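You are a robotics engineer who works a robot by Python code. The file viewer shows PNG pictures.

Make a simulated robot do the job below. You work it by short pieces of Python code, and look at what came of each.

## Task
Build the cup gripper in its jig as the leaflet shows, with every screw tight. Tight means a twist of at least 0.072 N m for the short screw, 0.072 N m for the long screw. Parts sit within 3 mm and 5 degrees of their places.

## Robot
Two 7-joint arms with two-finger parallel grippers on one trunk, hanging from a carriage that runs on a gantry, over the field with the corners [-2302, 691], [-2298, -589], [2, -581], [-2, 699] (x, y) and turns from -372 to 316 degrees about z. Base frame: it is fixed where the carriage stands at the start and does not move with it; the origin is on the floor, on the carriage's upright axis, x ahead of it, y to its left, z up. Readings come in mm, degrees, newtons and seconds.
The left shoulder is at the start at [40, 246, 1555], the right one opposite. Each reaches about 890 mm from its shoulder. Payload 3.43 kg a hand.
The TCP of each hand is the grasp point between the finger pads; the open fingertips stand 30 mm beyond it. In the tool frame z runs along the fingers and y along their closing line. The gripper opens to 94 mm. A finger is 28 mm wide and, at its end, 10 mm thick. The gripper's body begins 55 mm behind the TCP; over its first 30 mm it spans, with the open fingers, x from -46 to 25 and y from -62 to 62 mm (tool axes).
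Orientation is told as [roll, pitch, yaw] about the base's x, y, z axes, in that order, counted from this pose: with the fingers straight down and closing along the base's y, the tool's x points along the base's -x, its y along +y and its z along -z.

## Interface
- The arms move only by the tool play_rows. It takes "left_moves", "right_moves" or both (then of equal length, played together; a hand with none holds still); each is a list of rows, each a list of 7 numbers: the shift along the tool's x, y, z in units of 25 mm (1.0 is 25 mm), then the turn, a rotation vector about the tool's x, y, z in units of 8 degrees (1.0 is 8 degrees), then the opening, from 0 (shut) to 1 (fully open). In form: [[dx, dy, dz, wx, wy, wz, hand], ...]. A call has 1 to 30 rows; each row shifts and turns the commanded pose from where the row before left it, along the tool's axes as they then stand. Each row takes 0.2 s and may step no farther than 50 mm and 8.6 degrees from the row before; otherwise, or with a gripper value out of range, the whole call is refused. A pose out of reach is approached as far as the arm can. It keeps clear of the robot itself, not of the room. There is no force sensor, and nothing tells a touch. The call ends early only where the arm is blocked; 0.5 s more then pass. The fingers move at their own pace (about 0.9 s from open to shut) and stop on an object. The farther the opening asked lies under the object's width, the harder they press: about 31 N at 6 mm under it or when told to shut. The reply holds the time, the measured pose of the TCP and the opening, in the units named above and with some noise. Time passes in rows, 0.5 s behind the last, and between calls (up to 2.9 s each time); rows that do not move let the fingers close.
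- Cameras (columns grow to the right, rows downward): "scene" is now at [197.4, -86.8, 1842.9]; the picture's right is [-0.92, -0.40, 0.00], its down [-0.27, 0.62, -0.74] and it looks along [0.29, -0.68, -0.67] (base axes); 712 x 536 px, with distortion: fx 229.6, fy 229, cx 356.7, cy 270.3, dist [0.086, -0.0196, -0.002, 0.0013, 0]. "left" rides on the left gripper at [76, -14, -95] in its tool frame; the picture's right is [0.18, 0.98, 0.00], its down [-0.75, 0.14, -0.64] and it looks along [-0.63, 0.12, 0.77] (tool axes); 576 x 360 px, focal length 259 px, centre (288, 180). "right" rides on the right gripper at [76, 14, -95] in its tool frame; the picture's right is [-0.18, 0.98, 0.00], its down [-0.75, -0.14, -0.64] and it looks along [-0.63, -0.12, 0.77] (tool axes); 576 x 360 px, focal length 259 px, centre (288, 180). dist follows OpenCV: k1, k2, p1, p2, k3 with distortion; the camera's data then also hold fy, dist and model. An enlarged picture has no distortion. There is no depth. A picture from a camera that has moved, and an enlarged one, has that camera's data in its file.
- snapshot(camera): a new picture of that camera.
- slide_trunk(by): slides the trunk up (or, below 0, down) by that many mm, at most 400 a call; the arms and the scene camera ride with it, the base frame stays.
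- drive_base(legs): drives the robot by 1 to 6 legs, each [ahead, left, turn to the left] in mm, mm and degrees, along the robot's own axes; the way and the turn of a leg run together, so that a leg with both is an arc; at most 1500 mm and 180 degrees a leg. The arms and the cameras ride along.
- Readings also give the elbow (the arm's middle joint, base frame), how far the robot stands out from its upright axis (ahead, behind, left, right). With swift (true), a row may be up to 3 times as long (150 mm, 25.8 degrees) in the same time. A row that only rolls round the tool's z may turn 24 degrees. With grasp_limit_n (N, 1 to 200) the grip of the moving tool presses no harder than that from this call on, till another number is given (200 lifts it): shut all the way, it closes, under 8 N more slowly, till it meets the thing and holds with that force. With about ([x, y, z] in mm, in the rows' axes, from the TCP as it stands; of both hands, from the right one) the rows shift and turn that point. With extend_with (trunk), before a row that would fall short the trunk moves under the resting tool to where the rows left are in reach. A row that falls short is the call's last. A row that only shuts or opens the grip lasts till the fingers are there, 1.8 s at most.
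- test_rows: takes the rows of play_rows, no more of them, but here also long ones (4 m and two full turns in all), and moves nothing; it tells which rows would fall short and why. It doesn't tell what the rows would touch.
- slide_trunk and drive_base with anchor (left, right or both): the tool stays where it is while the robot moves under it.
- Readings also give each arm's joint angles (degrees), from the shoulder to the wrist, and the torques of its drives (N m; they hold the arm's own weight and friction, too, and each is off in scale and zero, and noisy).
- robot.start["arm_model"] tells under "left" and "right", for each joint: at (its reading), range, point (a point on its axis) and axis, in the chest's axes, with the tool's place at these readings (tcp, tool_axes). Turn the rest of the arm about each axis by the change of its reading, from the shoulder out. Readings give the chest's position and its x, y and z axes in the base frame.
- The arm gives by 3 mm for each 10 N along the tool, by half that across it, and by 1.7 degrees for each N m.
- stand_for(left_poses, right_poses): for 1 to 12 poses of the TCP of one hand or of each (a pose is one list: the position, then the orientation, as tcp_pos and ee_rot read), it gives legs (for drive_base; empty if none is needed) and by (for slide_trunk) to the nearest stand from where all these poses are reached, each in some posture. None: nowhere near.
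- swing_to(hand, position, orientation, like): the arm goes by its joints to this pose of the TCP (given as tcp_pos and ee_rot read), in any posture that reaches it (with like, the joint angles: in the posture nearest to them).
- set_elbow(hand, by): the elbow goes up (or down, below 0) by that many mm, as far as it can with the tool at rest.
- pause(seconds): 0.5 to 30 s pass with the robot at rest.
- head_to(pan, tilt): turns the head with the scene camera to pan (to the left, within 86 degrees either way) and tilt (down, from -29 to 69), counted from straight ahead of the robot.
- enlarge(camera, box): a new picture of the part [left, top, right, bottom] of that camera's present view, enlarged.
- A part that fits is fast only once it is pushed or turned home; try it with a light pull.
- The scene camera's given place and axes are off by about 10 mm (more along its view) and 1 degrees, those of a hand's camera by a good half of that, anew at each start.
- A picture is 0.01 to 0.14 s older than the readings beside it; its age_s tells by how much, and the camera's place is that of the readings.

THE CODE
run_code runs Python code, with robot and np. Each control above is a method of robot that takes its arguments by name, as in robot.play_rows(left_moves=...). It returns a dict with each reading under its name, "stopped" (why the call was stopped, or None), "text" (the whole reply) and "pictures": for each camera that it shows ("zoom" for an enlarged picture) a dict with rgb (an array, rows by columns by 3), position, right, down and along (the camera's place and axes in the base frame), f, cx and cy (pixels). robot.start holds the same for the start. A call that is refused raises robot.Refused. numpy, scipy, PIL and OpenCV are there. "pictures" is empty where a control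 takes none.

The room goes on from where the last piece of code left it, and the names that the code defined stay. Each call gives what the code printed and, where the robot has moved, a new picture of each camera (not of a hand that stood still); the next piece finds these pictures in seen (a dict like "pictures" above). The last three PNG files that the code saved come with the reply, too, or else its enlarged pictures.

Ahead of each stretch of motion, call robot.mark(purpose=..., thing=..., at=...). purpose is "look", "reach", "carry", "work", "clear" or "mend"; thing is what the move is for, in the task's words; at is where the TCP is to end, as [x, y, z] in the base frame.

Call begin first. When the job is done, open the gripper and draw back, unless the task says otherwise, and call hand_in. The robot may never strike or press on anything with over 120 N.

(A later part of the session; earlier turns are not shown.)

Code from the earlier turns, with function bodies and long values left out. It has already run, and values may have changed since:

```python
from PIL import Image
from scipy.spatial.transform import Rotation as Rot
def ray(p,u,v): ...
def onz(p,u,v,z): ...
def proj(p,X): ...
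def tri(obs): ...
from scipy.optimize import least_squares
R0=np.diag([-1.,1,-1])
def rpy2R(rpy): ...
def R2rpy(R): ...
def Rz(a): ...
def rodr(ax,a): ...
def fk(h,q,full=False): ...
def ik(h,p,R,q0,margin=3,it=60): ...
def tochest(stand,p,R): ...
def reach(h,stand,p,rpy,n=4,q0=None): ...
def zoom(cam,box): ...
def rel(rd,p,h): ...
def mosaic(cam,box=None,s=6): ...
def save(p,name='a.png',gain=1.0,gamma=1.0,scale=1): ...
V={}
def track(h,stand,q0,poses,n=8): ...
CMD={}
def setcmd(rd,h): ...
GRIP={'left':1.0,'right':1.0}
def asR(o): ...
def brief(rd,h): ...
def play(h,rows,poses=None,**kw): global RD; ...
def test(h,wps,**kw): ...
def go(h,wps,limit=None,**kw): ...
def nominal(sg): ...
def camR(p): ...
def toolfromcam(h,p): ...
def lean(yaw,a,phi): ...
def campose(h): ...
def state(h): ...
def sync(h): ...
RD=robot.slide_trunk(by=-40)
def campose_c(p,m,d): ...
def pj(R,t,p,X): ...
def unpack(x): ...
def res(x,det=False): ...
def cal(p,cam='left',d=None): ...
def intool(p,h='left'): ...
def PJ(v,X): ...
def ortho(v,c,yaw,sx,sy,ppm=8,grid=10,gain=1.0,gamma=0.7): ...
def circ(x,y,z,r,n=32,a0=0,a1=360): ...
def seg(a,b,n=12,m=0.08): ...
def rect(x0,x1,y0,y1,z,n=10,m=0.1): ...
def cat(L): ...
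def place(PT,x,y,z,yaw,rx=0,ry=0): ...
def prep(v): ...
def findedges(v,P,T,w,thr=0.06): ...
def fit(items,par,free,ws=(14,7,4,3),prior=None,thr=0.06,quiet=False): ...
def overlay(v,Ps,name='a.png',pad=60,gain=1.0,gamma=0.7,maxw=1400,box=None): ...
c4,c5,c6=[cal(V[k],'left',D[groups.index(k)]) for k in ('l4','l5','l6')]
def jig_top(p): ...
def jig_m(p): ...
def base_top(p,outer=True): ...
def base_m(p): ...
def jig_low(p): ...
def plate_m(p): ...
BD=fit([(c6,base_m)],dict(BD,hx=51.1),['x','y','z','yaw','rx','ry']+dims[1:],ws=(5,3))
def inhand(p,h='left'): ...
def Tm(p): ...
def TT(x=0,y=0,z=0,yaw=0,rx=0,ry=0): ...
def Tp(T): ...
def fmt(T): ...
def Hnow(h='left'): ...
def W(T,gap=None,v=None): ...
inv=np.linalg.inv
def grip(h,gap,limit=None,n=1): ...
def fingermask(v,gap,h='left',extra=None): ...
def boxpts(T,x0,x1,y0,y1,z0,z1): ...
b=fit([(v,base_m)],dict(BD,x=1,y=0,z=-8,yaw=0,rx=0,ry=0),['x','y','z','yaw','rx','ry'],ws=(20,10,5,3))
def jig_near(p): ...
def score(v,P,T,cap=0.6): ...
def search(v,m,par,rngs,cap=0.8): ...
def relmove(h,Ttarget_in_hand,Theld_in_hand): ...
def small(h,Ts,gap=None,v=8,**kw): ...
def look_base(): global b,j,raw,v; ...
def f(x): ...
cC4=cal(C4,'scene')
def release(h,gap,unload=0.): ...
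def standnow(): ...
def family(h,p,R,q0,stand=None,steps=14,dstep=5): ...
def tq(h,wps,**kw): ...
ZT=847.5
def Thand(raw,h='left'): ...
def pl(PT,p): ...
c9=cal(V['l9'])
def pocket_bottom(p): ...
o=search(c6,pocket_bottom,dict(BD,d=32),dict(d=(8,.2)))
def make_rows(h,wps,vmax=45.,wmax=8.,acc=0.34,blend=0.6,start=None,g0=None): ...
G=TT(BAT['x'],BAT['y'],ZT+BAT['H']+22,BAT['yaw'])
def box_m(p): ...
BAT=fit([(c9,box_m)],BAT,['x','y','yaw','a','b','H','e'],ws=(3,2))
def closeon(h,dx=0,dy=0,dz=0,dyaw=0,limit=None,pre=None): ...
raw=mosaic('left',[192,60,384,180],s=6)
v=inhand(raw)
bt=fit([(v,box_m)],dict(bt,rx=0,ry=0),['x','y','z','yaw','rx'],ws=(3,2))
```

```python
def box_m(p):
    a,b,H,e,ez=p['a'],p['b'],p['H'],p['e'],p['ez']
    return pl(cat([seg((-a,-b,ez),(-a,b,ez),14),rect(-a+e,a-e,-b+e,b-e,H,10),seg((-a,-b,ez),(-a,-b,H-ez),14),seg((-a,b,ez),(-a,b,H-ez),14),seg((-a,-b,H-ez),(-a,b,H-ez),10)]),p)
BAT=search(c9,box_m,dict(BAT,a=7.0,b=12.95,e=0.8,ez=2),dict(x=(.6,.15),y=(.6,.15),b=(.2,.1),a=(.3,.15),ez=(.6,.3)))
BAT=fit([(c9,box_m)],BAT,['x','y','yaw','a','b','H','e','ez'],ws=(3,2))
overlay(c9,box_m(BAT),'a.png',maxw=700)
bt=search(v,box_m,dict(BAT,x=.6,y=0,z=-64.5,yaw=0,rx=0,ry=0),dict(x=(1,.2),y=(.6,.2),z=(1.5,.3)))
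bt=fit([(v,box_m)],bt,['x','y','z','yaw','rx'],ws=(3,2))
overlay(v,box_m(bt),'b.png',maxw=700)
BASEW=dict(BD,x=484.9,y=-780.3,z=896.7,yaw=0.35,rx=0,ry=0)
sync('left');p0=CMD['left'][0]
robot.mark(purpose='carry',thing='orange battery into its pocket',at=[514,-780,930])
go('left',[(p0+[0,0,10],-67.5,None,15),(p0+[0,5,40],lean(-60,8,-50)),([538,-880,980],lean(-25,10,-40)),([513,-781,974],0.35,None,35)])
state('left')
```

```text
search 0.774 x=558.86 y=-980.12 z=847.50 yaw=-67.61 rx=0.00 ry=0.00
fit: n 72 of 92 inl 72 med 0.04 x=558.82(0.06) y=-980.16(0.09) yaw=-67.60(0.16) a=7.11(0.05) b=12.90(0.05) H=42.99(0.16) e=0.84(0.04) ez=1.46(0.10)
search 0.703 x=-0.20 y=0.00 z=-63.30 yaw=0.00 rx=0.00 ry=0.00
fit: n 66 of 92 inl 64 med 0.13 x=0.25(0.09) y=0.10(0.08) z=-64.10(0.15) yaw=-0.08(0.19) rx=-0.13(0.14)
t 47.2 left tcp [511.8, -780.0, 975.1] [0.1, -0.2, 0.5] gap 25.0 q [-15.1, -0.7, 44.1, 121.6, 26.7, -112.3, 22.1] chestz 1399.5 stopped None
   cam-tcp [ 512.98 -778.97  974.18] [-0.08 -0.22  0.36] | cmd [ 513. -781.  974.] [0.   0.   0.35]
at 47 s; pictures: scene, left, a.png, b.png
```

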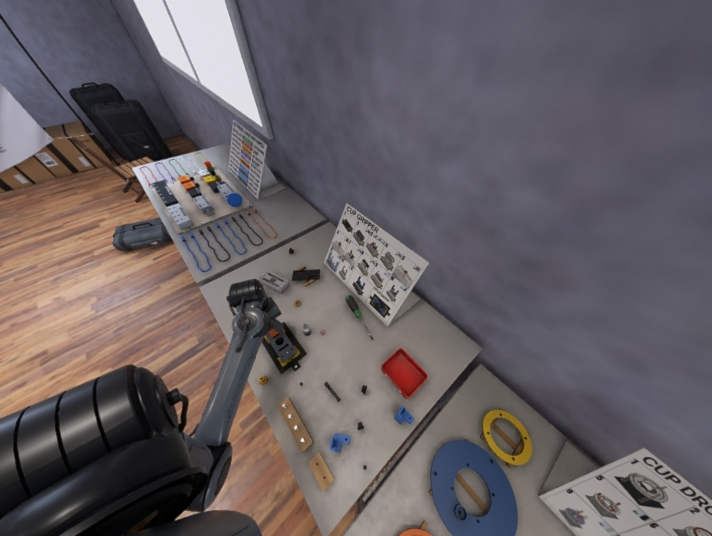

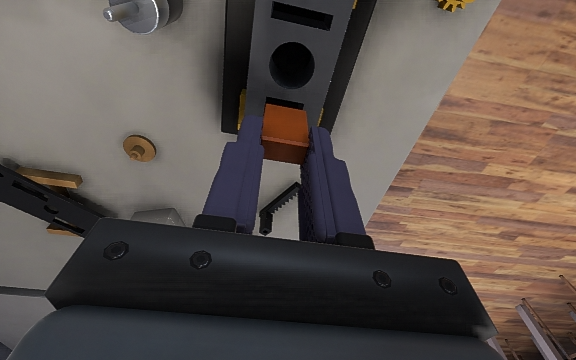

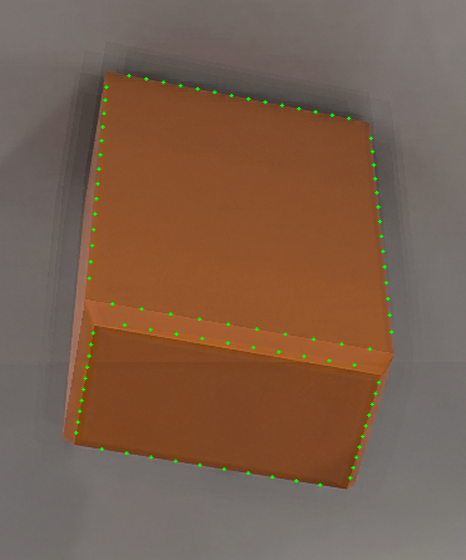

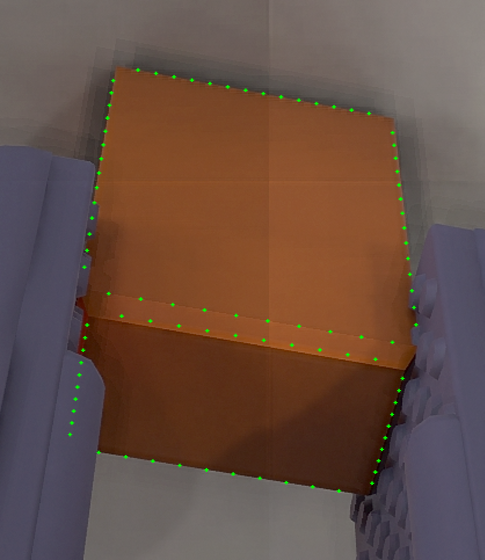

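```python
def hview(box,h='left',s=6):
    raw=mosaic(h,box,s=s);v=inhand(raw,h);v['Th']=Thand(raw,h);v['raw']=raw;return v
def locate(v,m,Wp,rng=dict(x=(3,.3),y=(3,.3),z=(3,1)),guess=None,tilt=0.12,ws=(5,3)):
    g=dict(Wp,**Tp(inv(v['Th'])@Tm(Wp)))
    if guess is not None: g.update({k:guess[k] for k in ('x','y','z')})
    g=search(v,m,g,rng)
    return fit([(v,m)],g,['x','y','z','yaw','rx','ry'],ws=ws,prior={'rx':tilt,'ry':tilt})
def look_bat(guess=None):
    global v,b,bt
    v=hview([192,0,384,180])
    bt=fit([(v,box_m)],bt,['x','y','z','yaw','rx'],ws=(3,2),quiet=True)
    v['mask']=fingermask(v,25,extra=[boxpts(Tm(bt),-7.5,7.5,-13.3,13.3,1,43)])
    b=locate(v,base_m,BASEW,guess=guess)
    print('base world',fmt(v['Th']@Tm(b)));print('battery in base',fmt(inv(Tm(b))@Tm(bt)),'| in hand',fmt(bt))
    overlay(v,[base_m(b),box_m(bt)],'a.png',maxw=900)
look_bat()
xb=(BD['b0']+BD['b1'])/2
H0=Hnow()
small('left',relmove('left',Tm(b)@TT(x=xb,z=2.0),Tm(bt)),v=6)
look_bat()
```

```text
search 0.413 x=-28.09 y=-0.15 z=-75.37 yaw=-0.01 rx=0.08 ry=0.22
fit: n 94 of 204 inl 90 med 0.22 x=-28.12(0.03) y=-0.24(0.03) z=-75.42(0.12) yaw=-0.04(0.06) rx=0.08(0.04) ry=0.64(0.21)
base world x=485.16 y=-779.48 z=898.64 yaw=0.32 rx=-0.00 ry=0.41
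battery in base x=28.19 y=0.35 z=11.69 yaw=-0.05 rx=-0.22 ry=-0.64 | in hand x=0.20 y=0.08 z=-64.05 yaw=-0.09 rx=-0.14 ry=0.00
t 48.2 left tcp [512.0, -780.4, 964.0] [0.1, 0.6, 0.2] gap 25.0 q [-14.1, -1.2, 44.8, 119.6, 26.8, -111.3, 20.7] chestz 1399.5 stopped None
search 0.373 x=-28.99 y=0.74 z=-65.51 yaw=0.04 rx=-0.08 ry=-0.50
fit: n 85 of 204 inl 84 med 0.22 x=-28.96(0.03) y=0.73(0.03) z=-65.55(0.12) yaw=0.04(0.07) rx=-0.08(0.04) ry=-0.09(0.20)
base world x=485.25 y=-779.41 z=898.66 yaw=0.35 rx=-0.00 ry=0.41
battery in base x=29.13 y=-0.64 z=1.51 yaw=-0.07 rx=-0.01 ry=0.09 | in hand x=0.17 y=0.11 z=-63.99 yaw=-0.03 rx=-0.09 ry=0.00
at 48 s; pictures: scene, left, a.png
```

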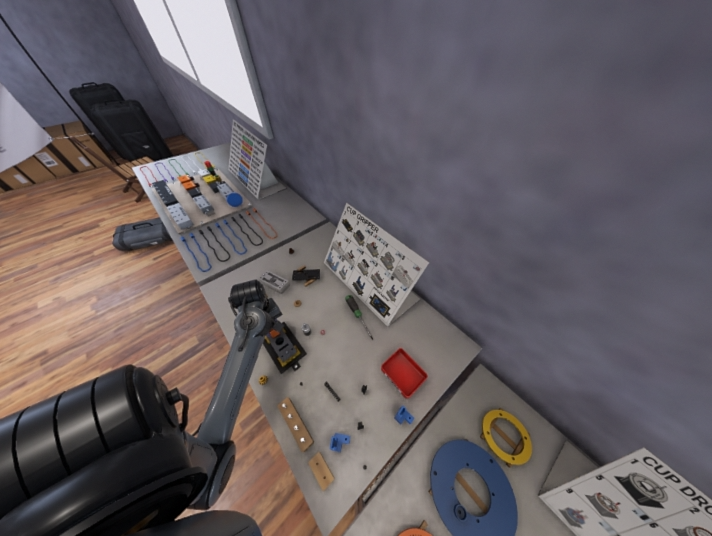

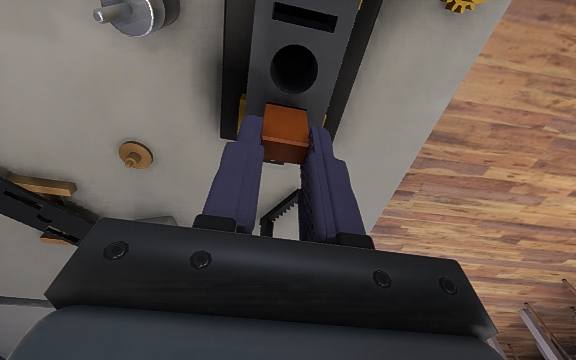

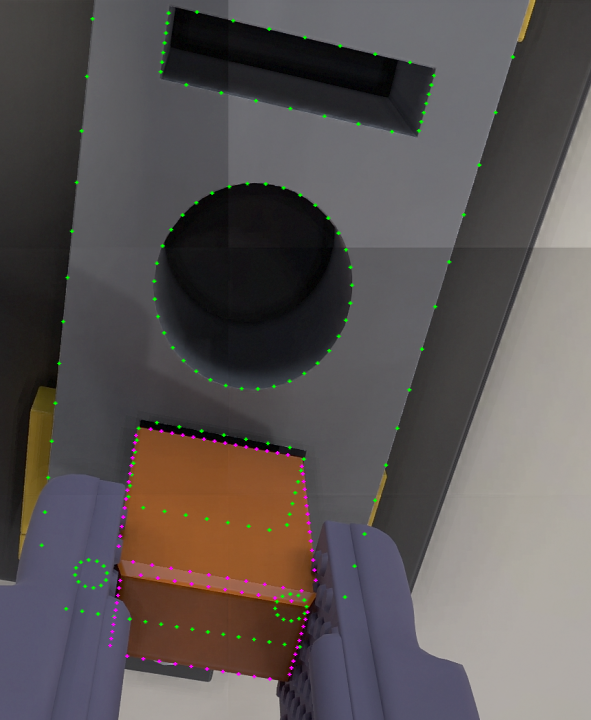

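```python
def force(rd,ref,h='left'):
    """rough outside force on the hand (world), from the change of the joint torques"""
    q=rd[h+'_joint angles'];pp,RR,pts,axs=fk(h,q,True);J=np.cross(axs,pp-pts)/1000
    dt=np.array(rd[h+'_joint torques'])-np.array(ref[h+'_joint torques']);wt=1/np.array([.8,.8,.5,.5,.2,.2,.2])
    F=np.linalg.lstsq(J*wt[:,None],-dt*wt,rcond=None)[0];return Rz(standnow()[2])@F
ref=RD
small('left',[relmove('left',Tm(b)@TT(x=xb,z=1.0),Tm(bt)),relmove('left',Tm(b)@TT(x=xb,z=-7),Tm(bt))],v=3)
print('F',force(RD,ref));look_bat()
```

```text
t 49.6 left tcp [514.4, -778.5, 957.4] [0.1, 0.5, 0.2] gap 25.0 q [-14.0, -1.8, 45.1, 118.8, 27.0, -110.0, 20.0] chestz 1399.5 stopped None
F [ 1.46 -1.28 -0.37]
search 0.375 x=-30.27 y=-0.28 z=-58.94 yaw=0.15 rx=-0.05 ry=-0.47
fit: n 80 of 204 inl 71 med 0.28 x=-30.18(0.03) y=-0.32(0.02) z=-58.93(0.11) yaw=-0.01(0.05) rx=-0.05(0.04) ry=-0.46(0.04)
base world x=485.01 y=-780.04 z=898.71 yaw=0.18 rx=-0.00 ry=0.01
battery in base x=29.86 y=0.55 z=-4.58 yaw=0.18 rx=0.32 ry=0.46 | in hand x=-0.28 y=0.22 z=-63.27 yaw=0.17 rx=0.26 ry=0.00
at 50 s; pictures: scene, left, a.png
```

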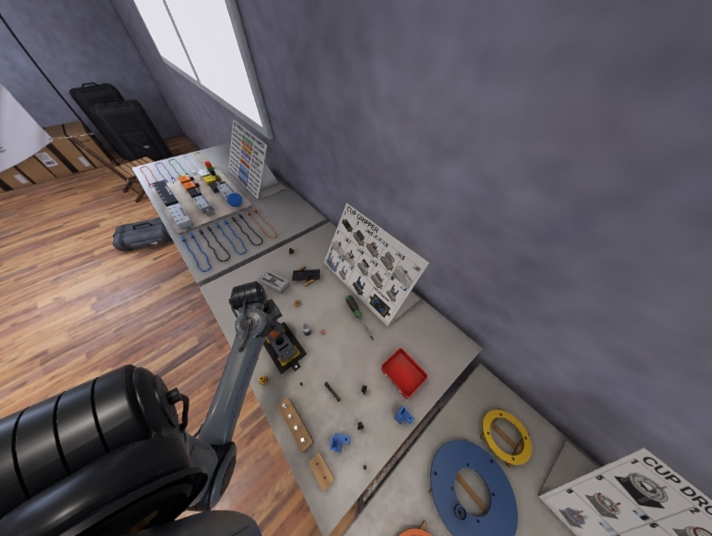

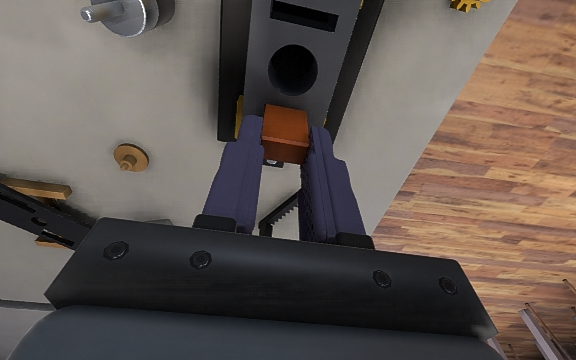

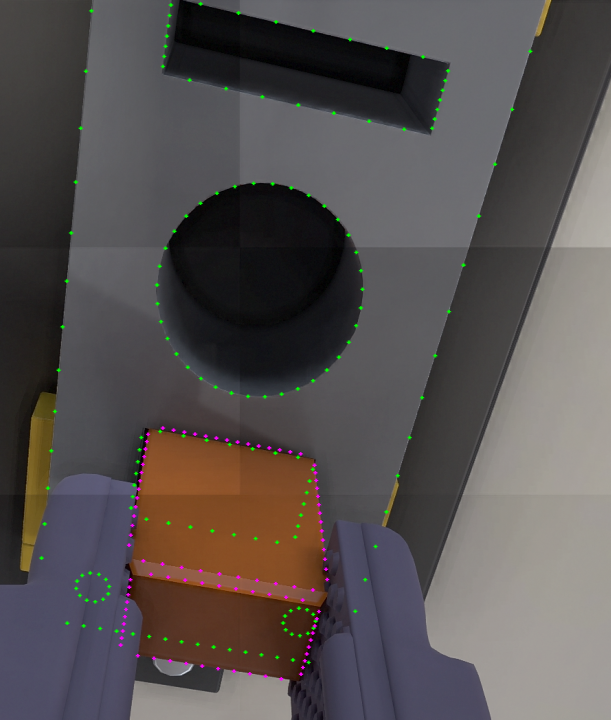

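```python
ref=RD
small('left',Hnow()@Tm(dict(x=0,y=0,z=0,rx=b['rx'],ry=b['ry']))@TT(x=-0.3,y=-0.4,z=-26.5),v=7)
print('F',force(RD,ref))
v=hview([192,0,384,180]);v['mask']=fingermask(v,25,extra=[boxpts(Tm(bt),-7.5,7.5,-13.3,13.3,30,43)])
b=locate(v,base_m,dict(BASEW,z=898.5));print('base world',fmt(v['Th']@Tm(b)))
overlay(v,[base_m(b),box_m(bt)],'a.png',maxw=900)
```

```text
t 50.9 left tcp [513.0, -779.1, 930.5] [0.0, 0.0, 0.2] gap 25.0 q [-13.4, -3.7, 45.1, 115.6, 27.2, -105.2, 18.9] chestz 1399.5 stopped None
F [-0.41  1.01  0.04]
search 0.354 x=-30.16 y=0.47 z=-32.89 yaw=0.10 rx=-0.05 ry=-0.03
fit: n 82 of 204 inl 72 med 0.31 x=-30.19(0.03) y=0.40(0.02) z=-32.80(0.08) yaw=-0.09(0.05) rx=-0.06(0.04) ry=-0.02(0.05)
base world x=483.37 y=-779.77 z=897.59 yaw=0.16 rx=-0.00 ry=0.01
at 51 s; pictures: scene, left, a.png
```

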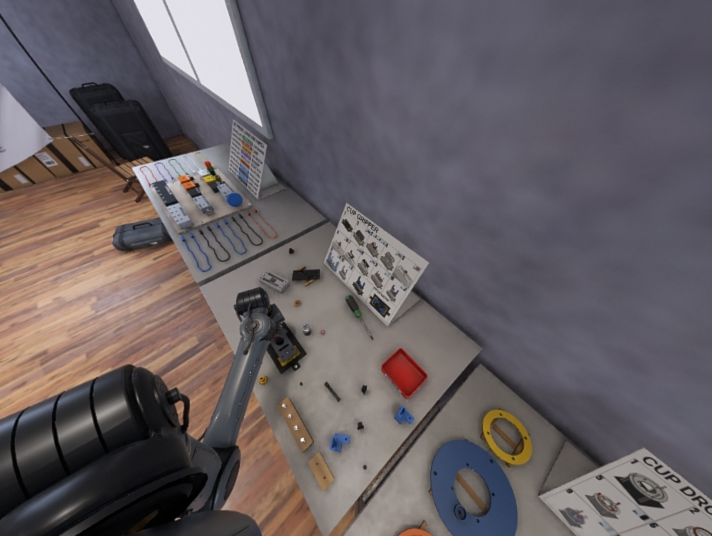

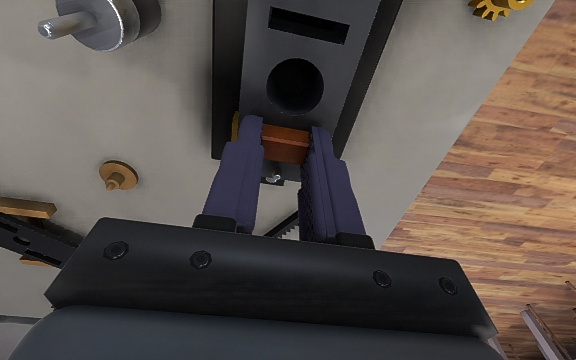

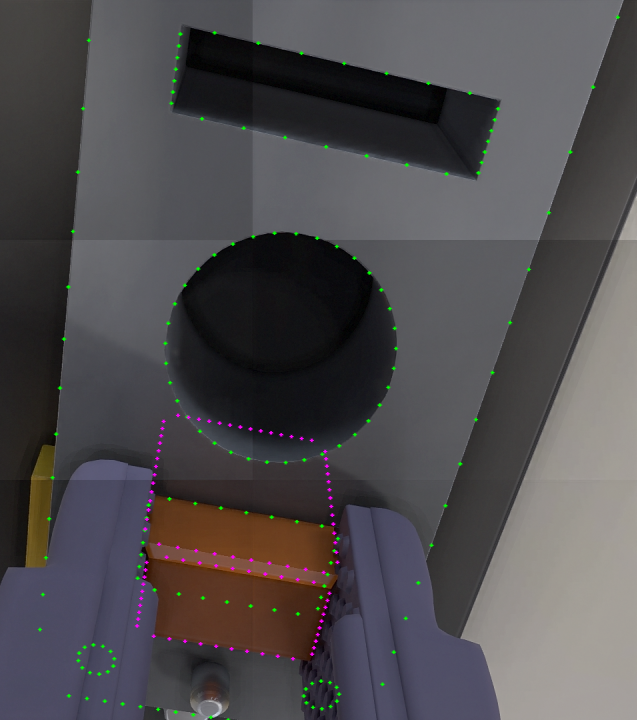

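```python
v['mask']=None
o=search(v,lambda p:pl(cat([seg((-p['p0'],-15,-p['d']),(-p['p0'],15,-p['d']),16),seg((-p['p0'],p['pw'],-p['d']),(-p['p1'],p['pw'],-p['d']),6)]),p),dict(b,d=30),dict(d=(8,.2)));print('slot depth',o['d'])
o=search(v,pocket_bottom,dict(b,d=32),dict(d=(8,.2)));print('motor depth',o['d'])
zc=cal(zoom('scene',[245,255,325,315]),'scene')
Image.fromarray(ortho(cC4,[740,-850,884],0,90,80,ppm=6)).save('a.png')
print(tri([(c9,487/576*0+0,0),(cC4,0,0)]) if 0 else '')
```

```text
search 0.709 x=-30.19 y=0.40 z=-32.80 yaw=-0.09 rx=-0.06 ry=-0.02
slot depth 30.60000000000001
search 0.467 x=-30.19 y=0.40 z=-32.80 yaw=-0.09 rx=-0.06 ry=-0.02
motor depth 30.000000000000007
at 51 s; pictures: a.png
```

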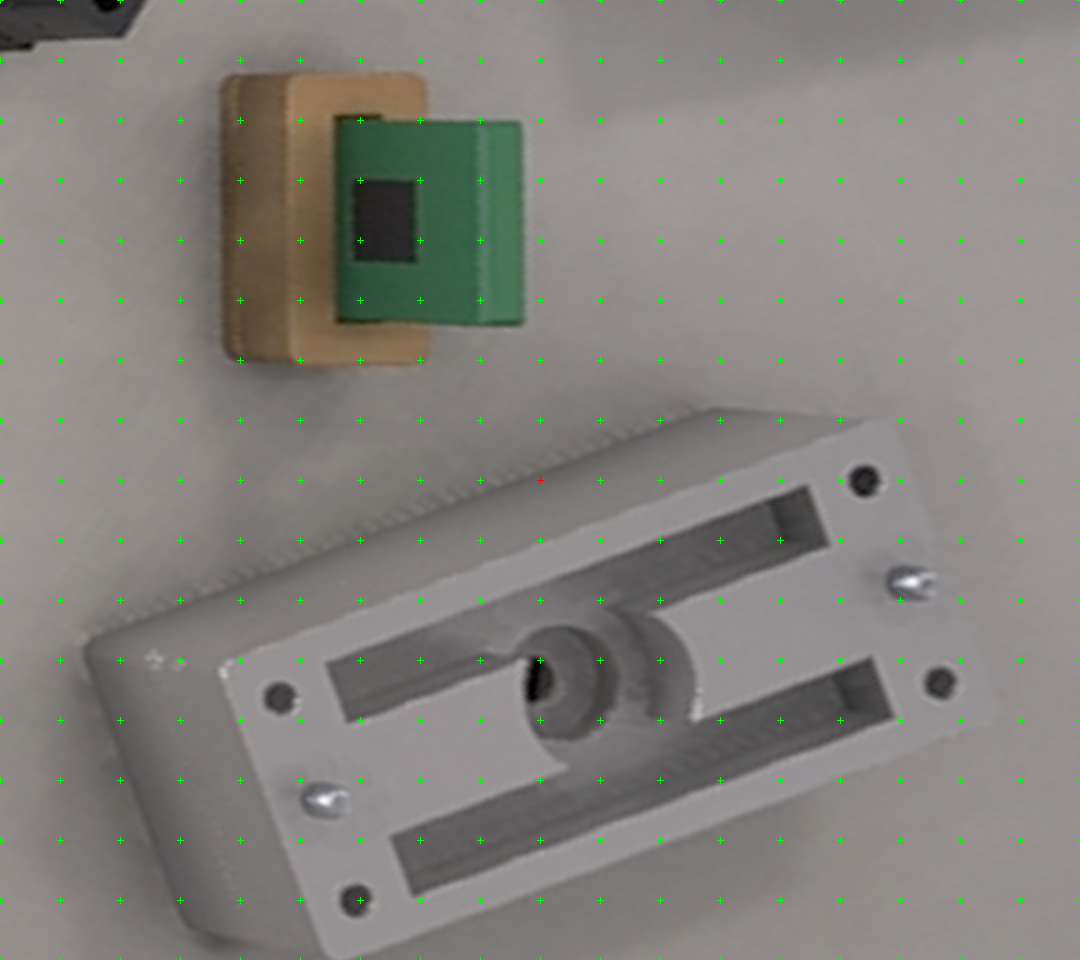

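```python
robot.mark(purpose='clear',thing='orange battery',at=[514,-780,955])
release('left',40)
sync('left');p0=CMD['left'][0]
robot.mark(purpose='reach',thing='green circuit board',at=[729,-808,912])
go('left',[(p0+[0,0,26],0.2,40,15),([620,-795,958],0.5,52),([724,-808,936],0.8,52,30)])
state('left')
v=hview([96,0,480,240]);V['l10']=v['raw'];save(v,'a.png',scale=0.6,gamma=.8)
save(zoom('scene',[255,315,325,385]),'b.png',gain=1.3)
```

```text
t 51.7 left tcp [512.9, -779.0, 930.3] [0.0, 0.0, 0.2] gap 39.8 q [-13.4, -3.7, 45.1, 115.6, 27.2, -105.1, 18.9] chestz 1399.5 stopped None
t 54.2 left tcp [723.8, -807.0, 936.3] [0.1, -0.3, 0.8] gap 51.7 q [7.8, 21.4, 60.2, 76.5, 21.4, -99.5, 7.1] chestz 1399.5 stopped None
   cam-tcp [ 724.36 -806.26  935.22] [ 0.02 -0.24  0.91] | cmd [ 724. -808.  936.] [0.  0.  0.8]
at 54 s; pictures: scene, left, a.png, b.png
```

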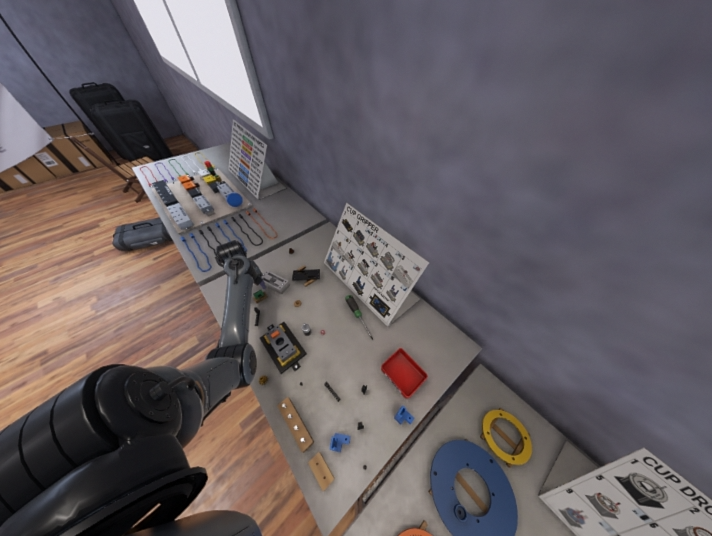

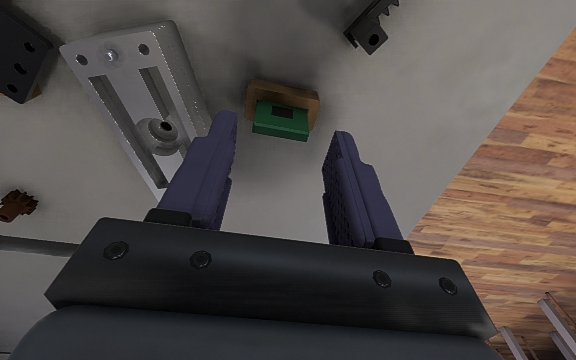

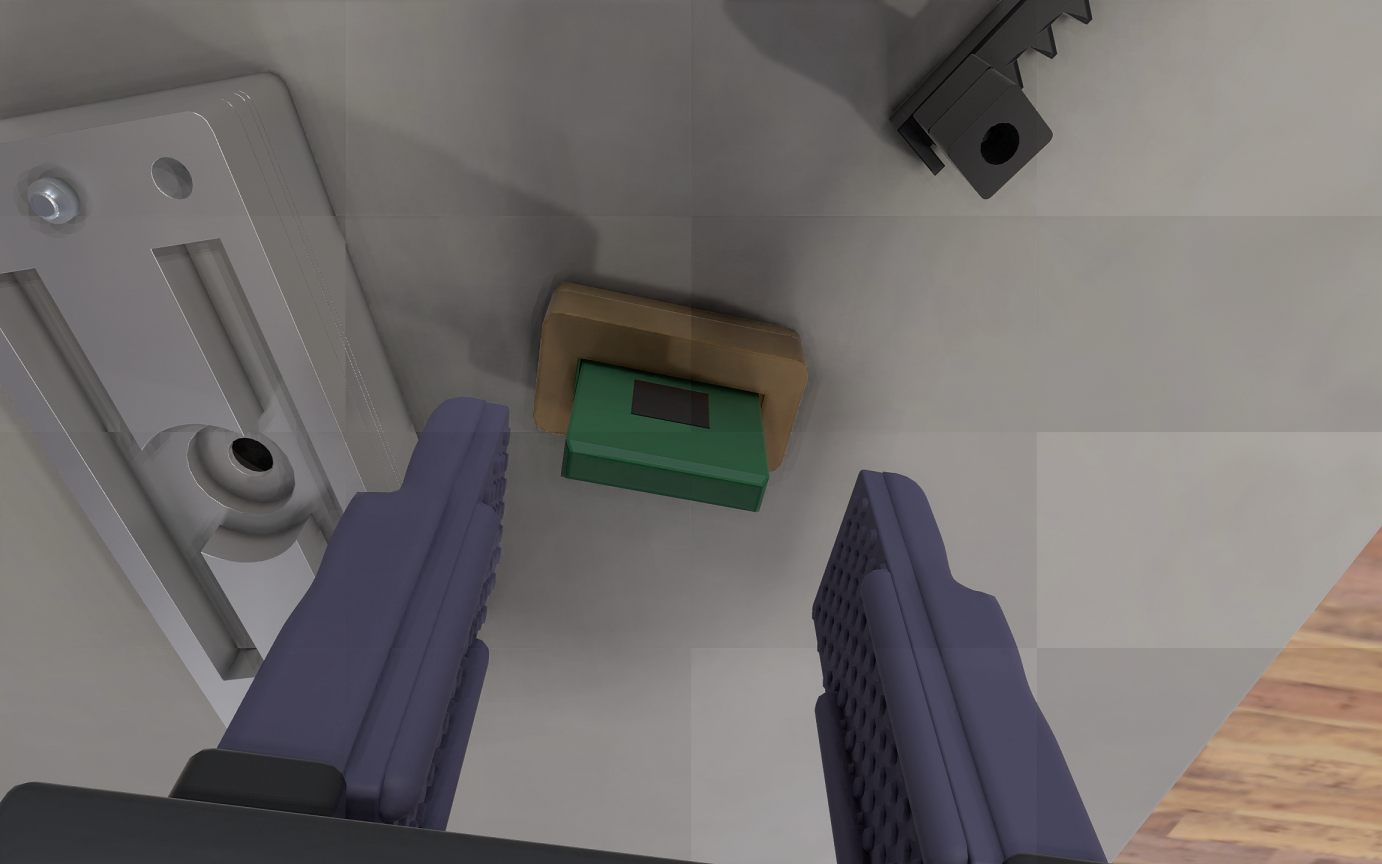

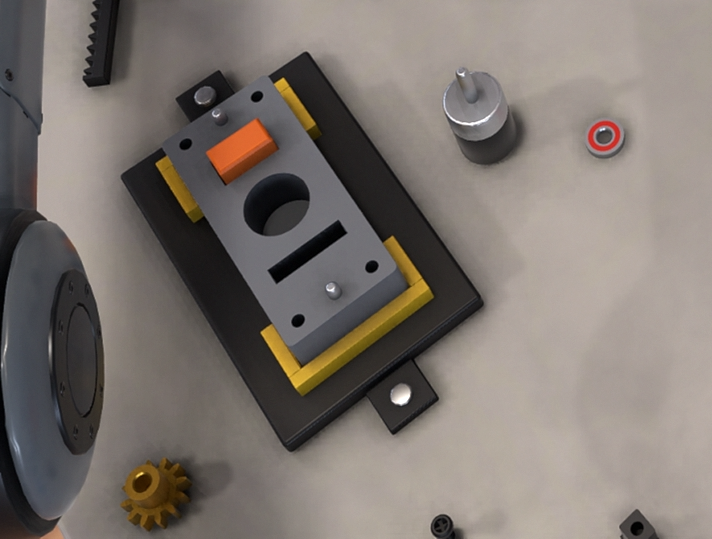

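```python
def pcb_m(p):  # origin at the top centre
    a,b,e,ez=p['a'],p['b'],p['e'],p['ez'];L=p['vis']
    E=[rect(-a+e,a-e,-b+e,b-e,0,10),seg((-a,-b,-L),(-a,-b,-ez),14),seg((-a,b,-L),(-a,b,-ez),14),seg((-a,-b,-ez),(-a,b,-ez),10)]
    if p.get('Hb'): E.append(seg((-a,-b,-p['Hb']),(-a,b,-p['Hb']),14))
    return pl(cat(E),p)
for z in (-44,-46,-48): print([onz(v,u/.6,w/.6,z) for u,w in [(571,452),(763,485),(758,511),(566,478)]])
c10=cal(V['l10'])
print(tri([(c10,763/.6,485/.6),(cC4,265,228)]),tri([(c10,571/.6,452/.6),(cC4,306,202)]))
pc=search(v,pcb_m,dict(x=5.5,y=-1.5,z=-46,yaw=0,a=3.6,b=16.85,e=.85,ez=2,vis=24),dict(x=(3,.3),y=(2,.3),z=(3,.5)))
pc=fit([(v,pcb_m)],pc,['x','y','z','yaw','a','e','ez'],ws=(4,3,2))
print(fmt(v['Th']@Tm(pc)))
overlay(v,pcb_m(pc),'a.png',maxw=900)
```

```text
[array([ -0.18, -17.38, -44.  ]), array([ -0.33,  15.14, -44.  ]), array([  4.79,  15.52, -44.  ]), array([  4.81, -17.66, -44.  ])]
[array([  0.91, -17.46, -46.  ]), array([  0.77,  15.53, -46.  ]), array([  5.95,  15.92, -46.  ]), array([  5.97, -17.74, -46.  ])]
[array([  2.01, -17.54, -48.  ]), array([  1.86,  15.92, -48.  ]), array([  7.12,  16.32, -48.  ]), array([  7.14, -17.82, -48.  ])]
(array([ 722.46, -791.95,  893.05]), [0.62, 0.62]) (array([ 724.26, -823.67,  891.88]), [0.06, 0.06])
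search 0.621 x=2.50 y=-1.10 z=-44.50 yaw=0.00 rx=0.00 ry=0.00
fit: n 69 of 78 inl 69 med 0.05 x=1.04(0.09) y=-1.17(0.02) z=-41.57(0.17) yaw=-0.44(0.14) a=3.44(0.04) e=0.94(0.03) ez=2.17(0.10)
x=725.59 y=-807.39 z=893.65 yaw=0.47 rx=0.02 ry=-0.24
at 54 s; pictures: a.png
```

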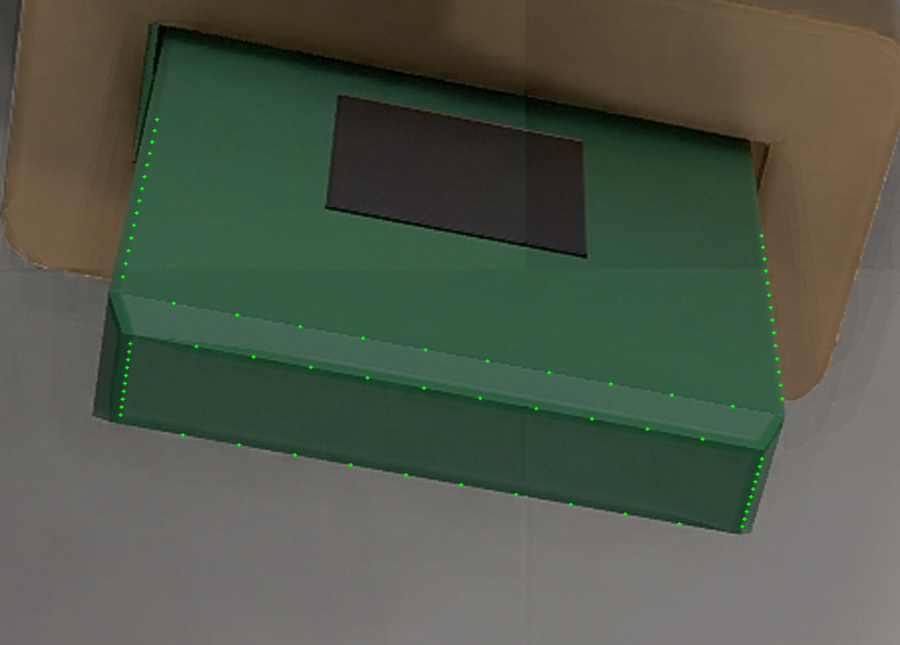

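```python
pc=search(v,pcb_m,dict(pc,e=.85),dict(x=(1,.1),y=(.4,.1),z=(2,.2)))
pc=fit([(v,pcb_m)],pc,['x','y','z','yaw','a','e','ez'],ws=(3,2))
overlay(v,pcb_m(pc),'a.png',maxw=800)
sync('left')
G=Hnow()@TT(pc['x'],pc['y'],pc['z']+22,pc['yaw'],0,0.2)
robot.mark(purpose='reach',thing='green circuit board',at=G[:3,3].round().tolist())
go('left',[W(G,46,10)])
v=hview([192,60,384,180])
pc=search(v,pcb_m,dict(pc,x=0,y=0,z=-22,yaw=0),dict(x=(2,.2),y=(2,.2),z=(2,.5)))
pc=fit([(v,pcb_m)],pc,['x','y','z','yaw'],ws=(3,2))
overlay(v,pcb_m(pc),'b.png',maxw=800)
```

```text
search 0.799 x=0.04 y=-1.57 z=-39.57 yaw=-0.44 rx=0.00 ry=0.00
fit: n 71 of 78 inl 71 med 0.12 x=-0.23(0.11) y=-1.63(0.03) z=-39.33(0.19) yaw=-0.42(0.14) a=3.33(0.04) e=0.86(0.03) ez=2.23(0.11)
t 55.5 left tcp [723.6, -808.7, 918.8] [0.2, -0.3, 0.8] gap 46.2 q [8.6, 21.0, 60.6, 73.9, 21.1, -96.7, 6.9] chestz 1399.5 stopped None
search 0.800 x=-0.20 y=0.20 z=-21.50 yaw=0.00 rx=0.00 ry=0.00
fit: n 61 of 78 inl 61 med 0.37 x=-0.47(0.10) y=0.24(0.03) z=-21.17(0.15) yaw=-0.45(0.18)
at 56 s; pictures: scene, left, a.png, b.png
```

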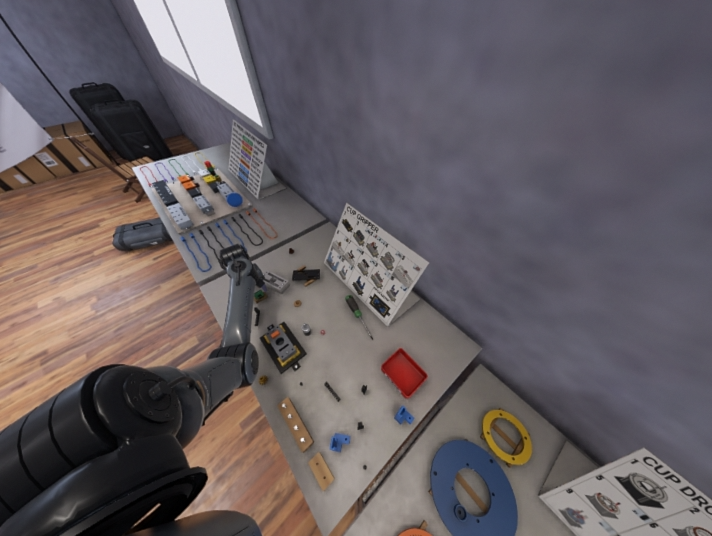

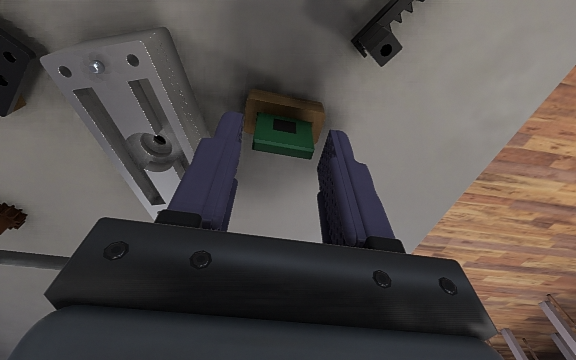

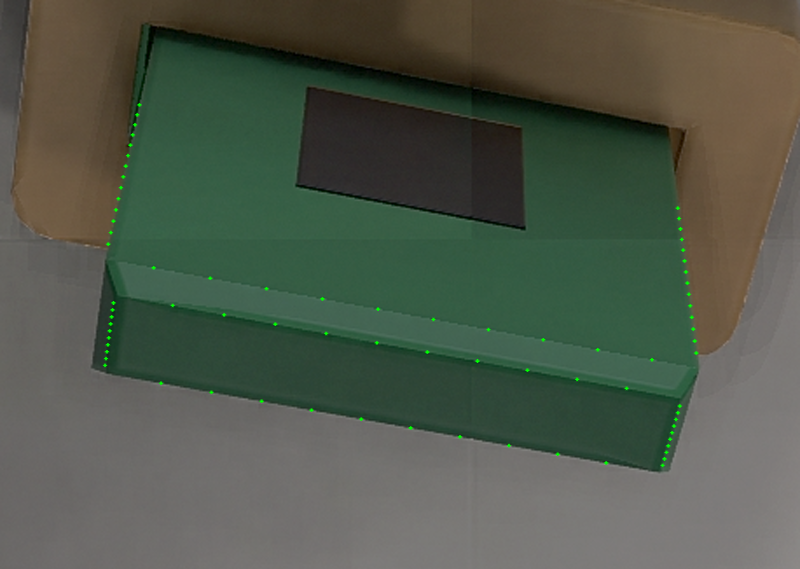

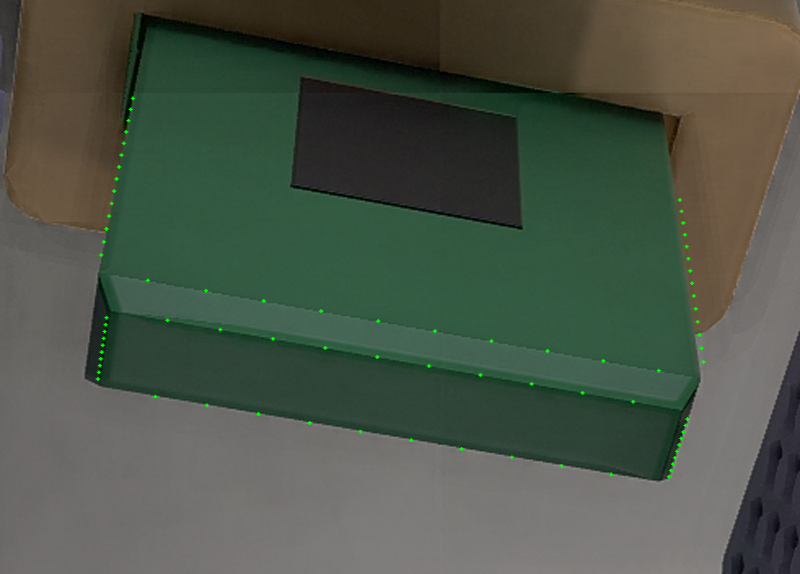

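```python
grip('left',0)
sync('left');p0=CMD['left'][0];y0=R2rpy(CMD['left'][1])[2]
robot.mark(purpose='carry',thing='green circuit board into its slot',at=[457,-780,930])
go('left',[(p0+[0,0,28],y0,None,12),(p0+[-25,3,60],lean(0.5,2,-30),None,35),([540,-782,984],lean(0.4,4,-30)),([456.5,-781,975],0.3,None,30)])
state('left')
v=hview([192,0,384,240]);save(v,'a.png',gamma=.7)
```

```text
t 56.7 left tcp [723.6, -808.6, 918.7] [0.2, -0.3, 0.8] gap 32.7 q [8.6, 21.0, 60.6, 73.9, 21.1, -96.7, 6.9] chestz 1399.5 stopped None
t 59.6 left tcp [457.0, -779.6, 976.1] [0.1, 0.0, 0.5] gap 32.7 q [-18.7, -6.9, 39.8, 128.9, 19.0, -111.4, 32.5] chestz 1398.9 stopped None
   cam-tcp [ 458.76 -779.19  976.98] [0.05 0.1  0.32] | cmd [ 456.5 -781.   975. ] [0.  0.  0.3]
at 60 s; pictures: scene, left, a.png
```

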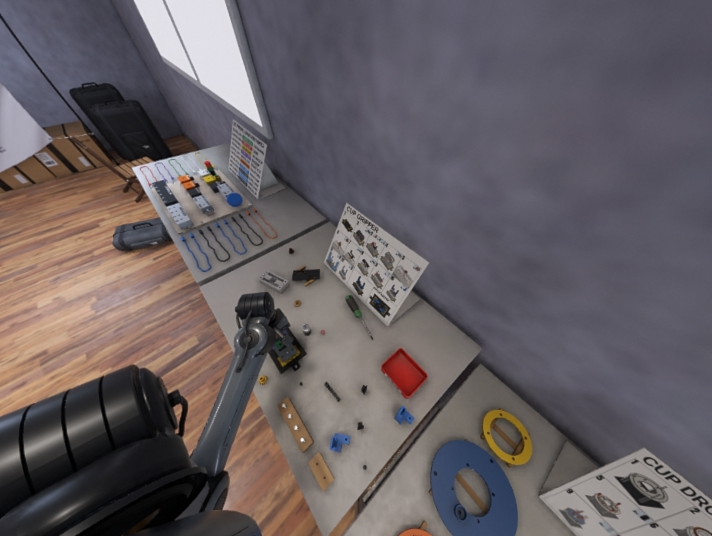

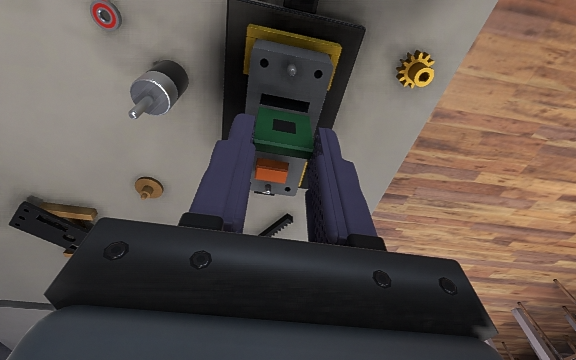

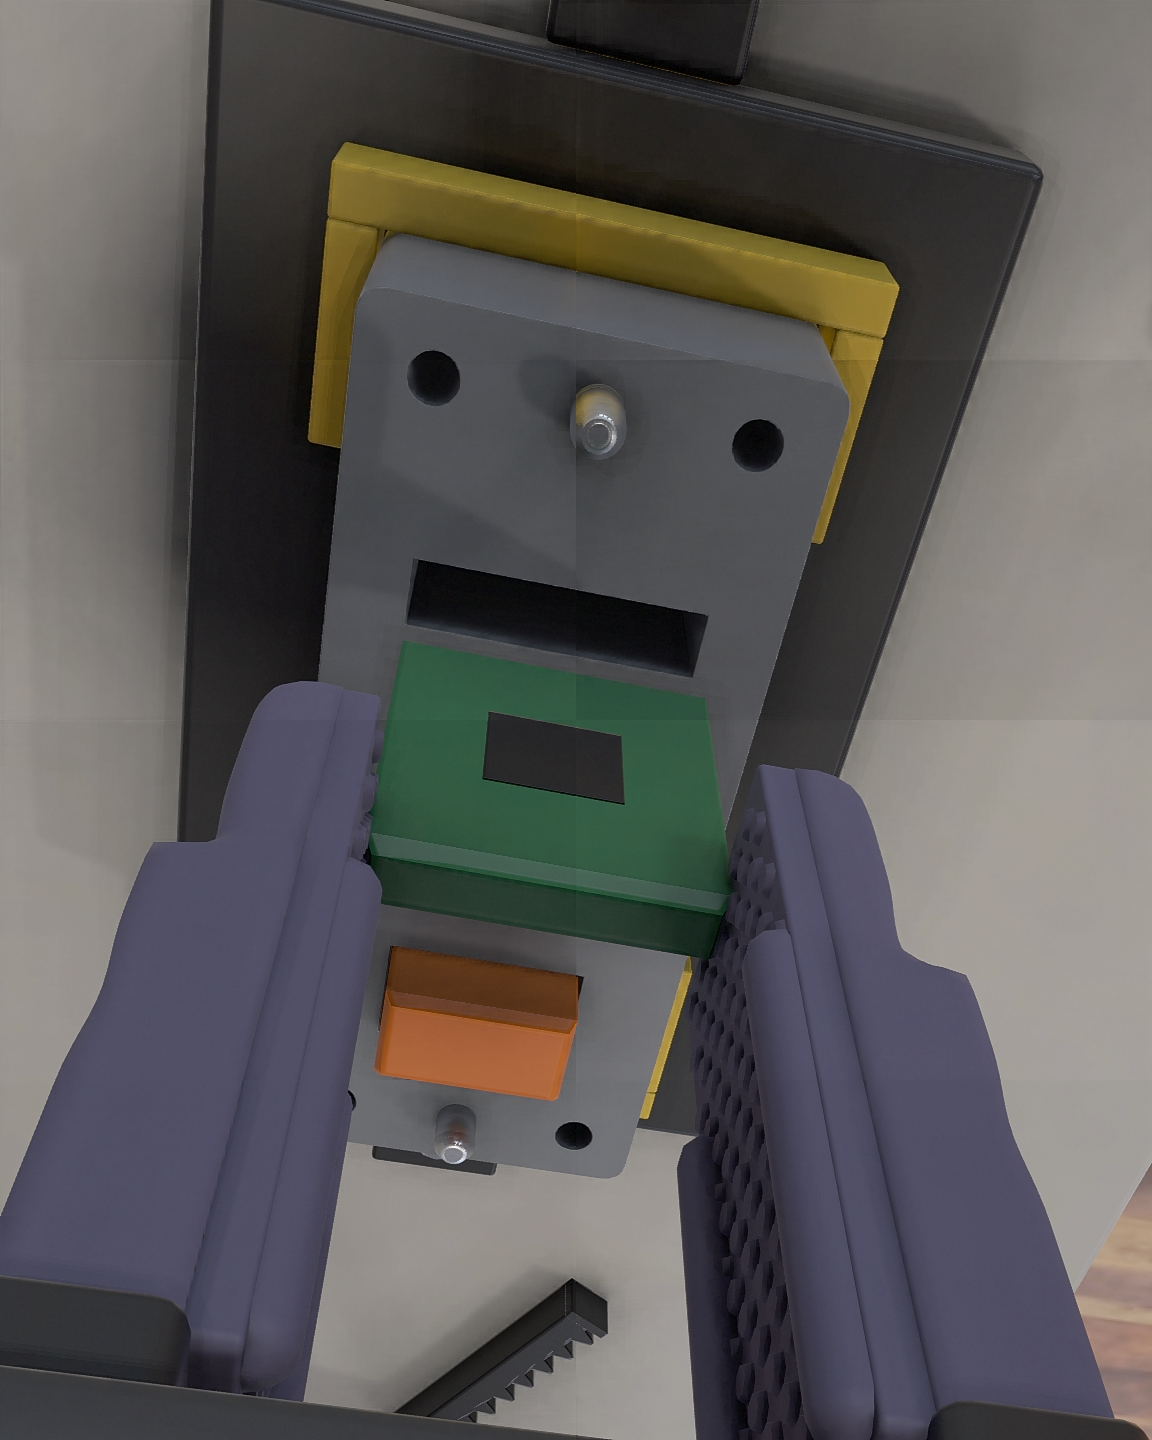

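```python
def ptfit(v,model,uvs,par,free,prior=None):
    p00=dict(par)
    def f(x):
        p=dict(par);p.update(zip(free,x));o=list((PJ(v,model(p))-np.array(uvs)).ravel())
        if prior:o+=[(p[k]-p00[k])/s for k,s in prior.items()]
        return o
    s=least_squares(f,[par[k] for k in free]);p=dict(par);p.update(zip(free,map(float,s.x)));print('ptfit rms %.2f'%np.sqrt(np.mean(s.fun**2)),' '.join('%s=%.2f'%(k,p[k]) for k in free));return p
def P3(pts,p): pts=np.array(pts,float);return pl((pts,pts),p)[0]
def face_m(p):  # origin: middle of the board at the lower edge of its faces
    a,b,L=p['a'],p['b'],p['L']
    return pl(cat([seg((-a,-b,0),(-a,b,0),20),seg((-a,-b,0),(-a,-b,L),20,.05),seg((-a,b,0),(-a,b,L),20,.05),seg((-a,-b,L),(-a,b,L),14)]),p)
pf=ptfit(v,lambda p:P3([(-p['a'],-p['b'],0),(-p['a'],p['b'],0),(-p['a'],-p['b'],p['L']),(-p['a'],p['b'],p['L'])],p),[(405,641.5),(706.5,699),(370,833),(728,891)],dict(x=0,y=0,z=-60,yaw=0,rx=0,ry=0,a=3.45,b=16.75,L=38),['x','y','z','yaw','rx','ry','L'])
pf=fit([(v,face_m)],pf,['x','y','z','yaw','rx','ry','L'],ws=(3,2))
v['mask']=fingermask(v,32.7,extra=[boxpts(Tm(pf),-3.8,3.8,-17.2,17.2,0,pf['L']+2)])
BASEW.update(z=898)
b=locate(v,base_m,BASEW);print('base world',fmt(v['Th']@Tm(b)));print('pcb in base',fmt(inv(Tm(b))@Tm(pf)))
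overlay(v,[base_m(b),face_m(pf)],'a.png',maxw=1100)
print('battery top',[ (inv(Tm(b))@np.r_[onz(v,u,w,b['z']+z),1])[:3] for z in (10,12) for u,w in [(385,1005),(574,1034)]])
```

```text
ptfit rms 0.71 x=0.41 y=0.17 z=-64.24 yaw=-0.09 rx=-0.34 ry=3.35 L=36.01
fit: n 52 of 74 inl 52 med 0.05 x=1.06(0.30) y=0.42(0.07) z=-65.69(0.60) yaw=-0.35(0.17) rx=0.09(0.20) ry=2.04(0.81) L=37.98(0.94)
search 0.526 x=25.37 y=0.17 z=-78.94 yaw=0.03 rx=-0.05 ry=-0.10
fit: n 116 of 204 inl 107 med 0.34 x=25.24(0.08) y=0.04(0.04) z=-79.04(0.15) yaw=-0.10(0.04) rx=-0.05(0.04) ry=-0.09(0.04)
base world x=483.87 y=-778.94 z=897.91 yaw=0.22 rx=-0.00 ry=0.01
pcb in base x=-24.16 y=0.33 z=13.39 yaw=-0.25 rx=0.14 ry=2.12
battery top [array([ 24.65, -12.98,   9.95]), array([24.52, 12.37,  9.97]), array([ 23.12, -12.98,  11.95]), array([22.99, 12.07, 11.98])]
at 60 s; pictures: a.png
```

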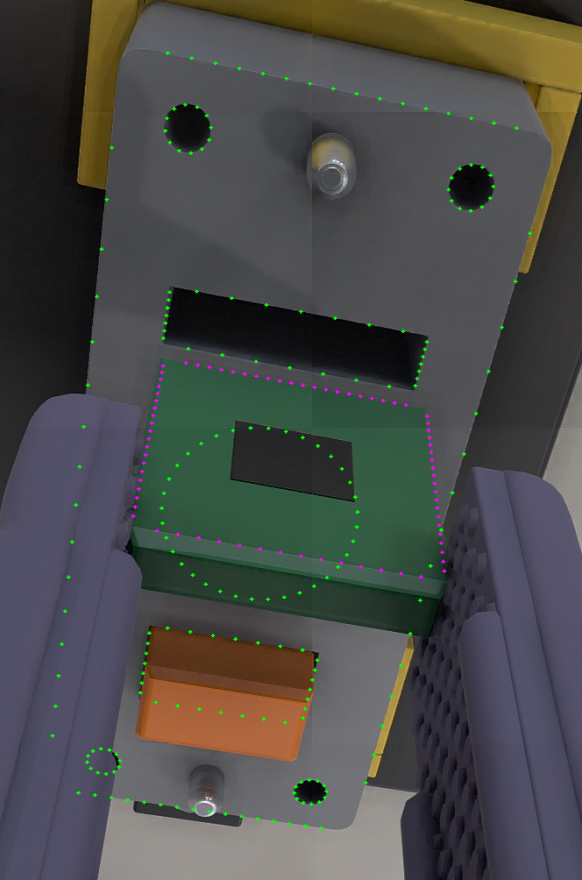

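```python
def edge_m(p):
    a,b=p['a'],p['b']
    return pl(cat([seg((-a,-b,0),(-a,b,0),20),seg((-a,-b,0),(-a,-b,16),16,.05),seg((-a,b,0),(-a,b,30),20,.03)]),p)
v['mask']=None
pf=fit([(v,edge_m)],dict(pf,b=16.8,a=3.55,ry=0),['x','y','z','yaw','rx'],ws=(3,2))
pf0=fit([(v,edge_m)],dict(pf,ry=0),['x','y','z','yaw','rx','ry'],ws=(3,2))
xp=-(BD['p0']+BD['p1'])/2
print('pcb in base',fmt(inv(Tm(b))@Tm(pf)))
def look_pcb():
    global v,b
    v=hview([192,0,384,240]);v['mask']=fingermask(v,32.7,extra=[boxpts(Tm(pf),-3.8,3.8,-17.2,17.2,0,42)])
    b=locate(v,base_m,BASEW);print('base world',fmt(v['Th']@Tm(b)));print('pcb in base',fmt(inv(Tm(b))@Tm(pf)))
    overlay(v,[base_m(b),edge_m(pf)],'a.png',maxw=1100,box=(250,300,900,1000))
small('left',relmove('left',Tm(b)@TT(x=xp,y=0.4,z=4.0),Tm(pf)),v=6)
look_pcb()
```

```text
fit: n 37 of 56 inl 37 med 0.07 x=1.48(0.19) y=0.40(0.05) z=-66.26(0.43) yaw=-0.48(0.23) rx=-0.19(0.24)
fit: n 43 of 56 inl 43 med 0.07 x=1.62(0.23) y=0.40(0.06) z=-66.58(0.46) yaw=-0.46(0.24) rx=-0.17(0.33) ry=0.04(0.97)
pcb in base x=-23.74 y=0.31 z=12.81 yaw=-0.38 rx=-0.14 ry=0.09
t 60.6 left tcp [453.1, -779.9, 966.7] [0.1, 0.0, 0.5] gap 32.7 q [-19.2, -7.8, 39.0, 128.1, 19.0, -109.5, 32.9] chestz 1398.9 stopped None
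search 0.462 x=29.85 y=1.15 z=-68.97 yaw=0.01 rx=-0.17 ry=-0.20
fit: n 108 of 204 inl 102 med 0.44 x=29.84(0.11) y=0.88(0.04) z=-68.83(0.19) yaw=-0.09(0.04) rx=-0.17(0.04) ry=0.11(0.11)
base world x=482.48 y=-778.79 z=898.15 yaw=0.26 rx=0.01 ry=0.31
pcb in base x=-28.37 y=-0.53 z=2.51 yaw=-0.39 rx=-0.02 ry=-0.11
at 61 s; pictures: scene, left, a.png
```

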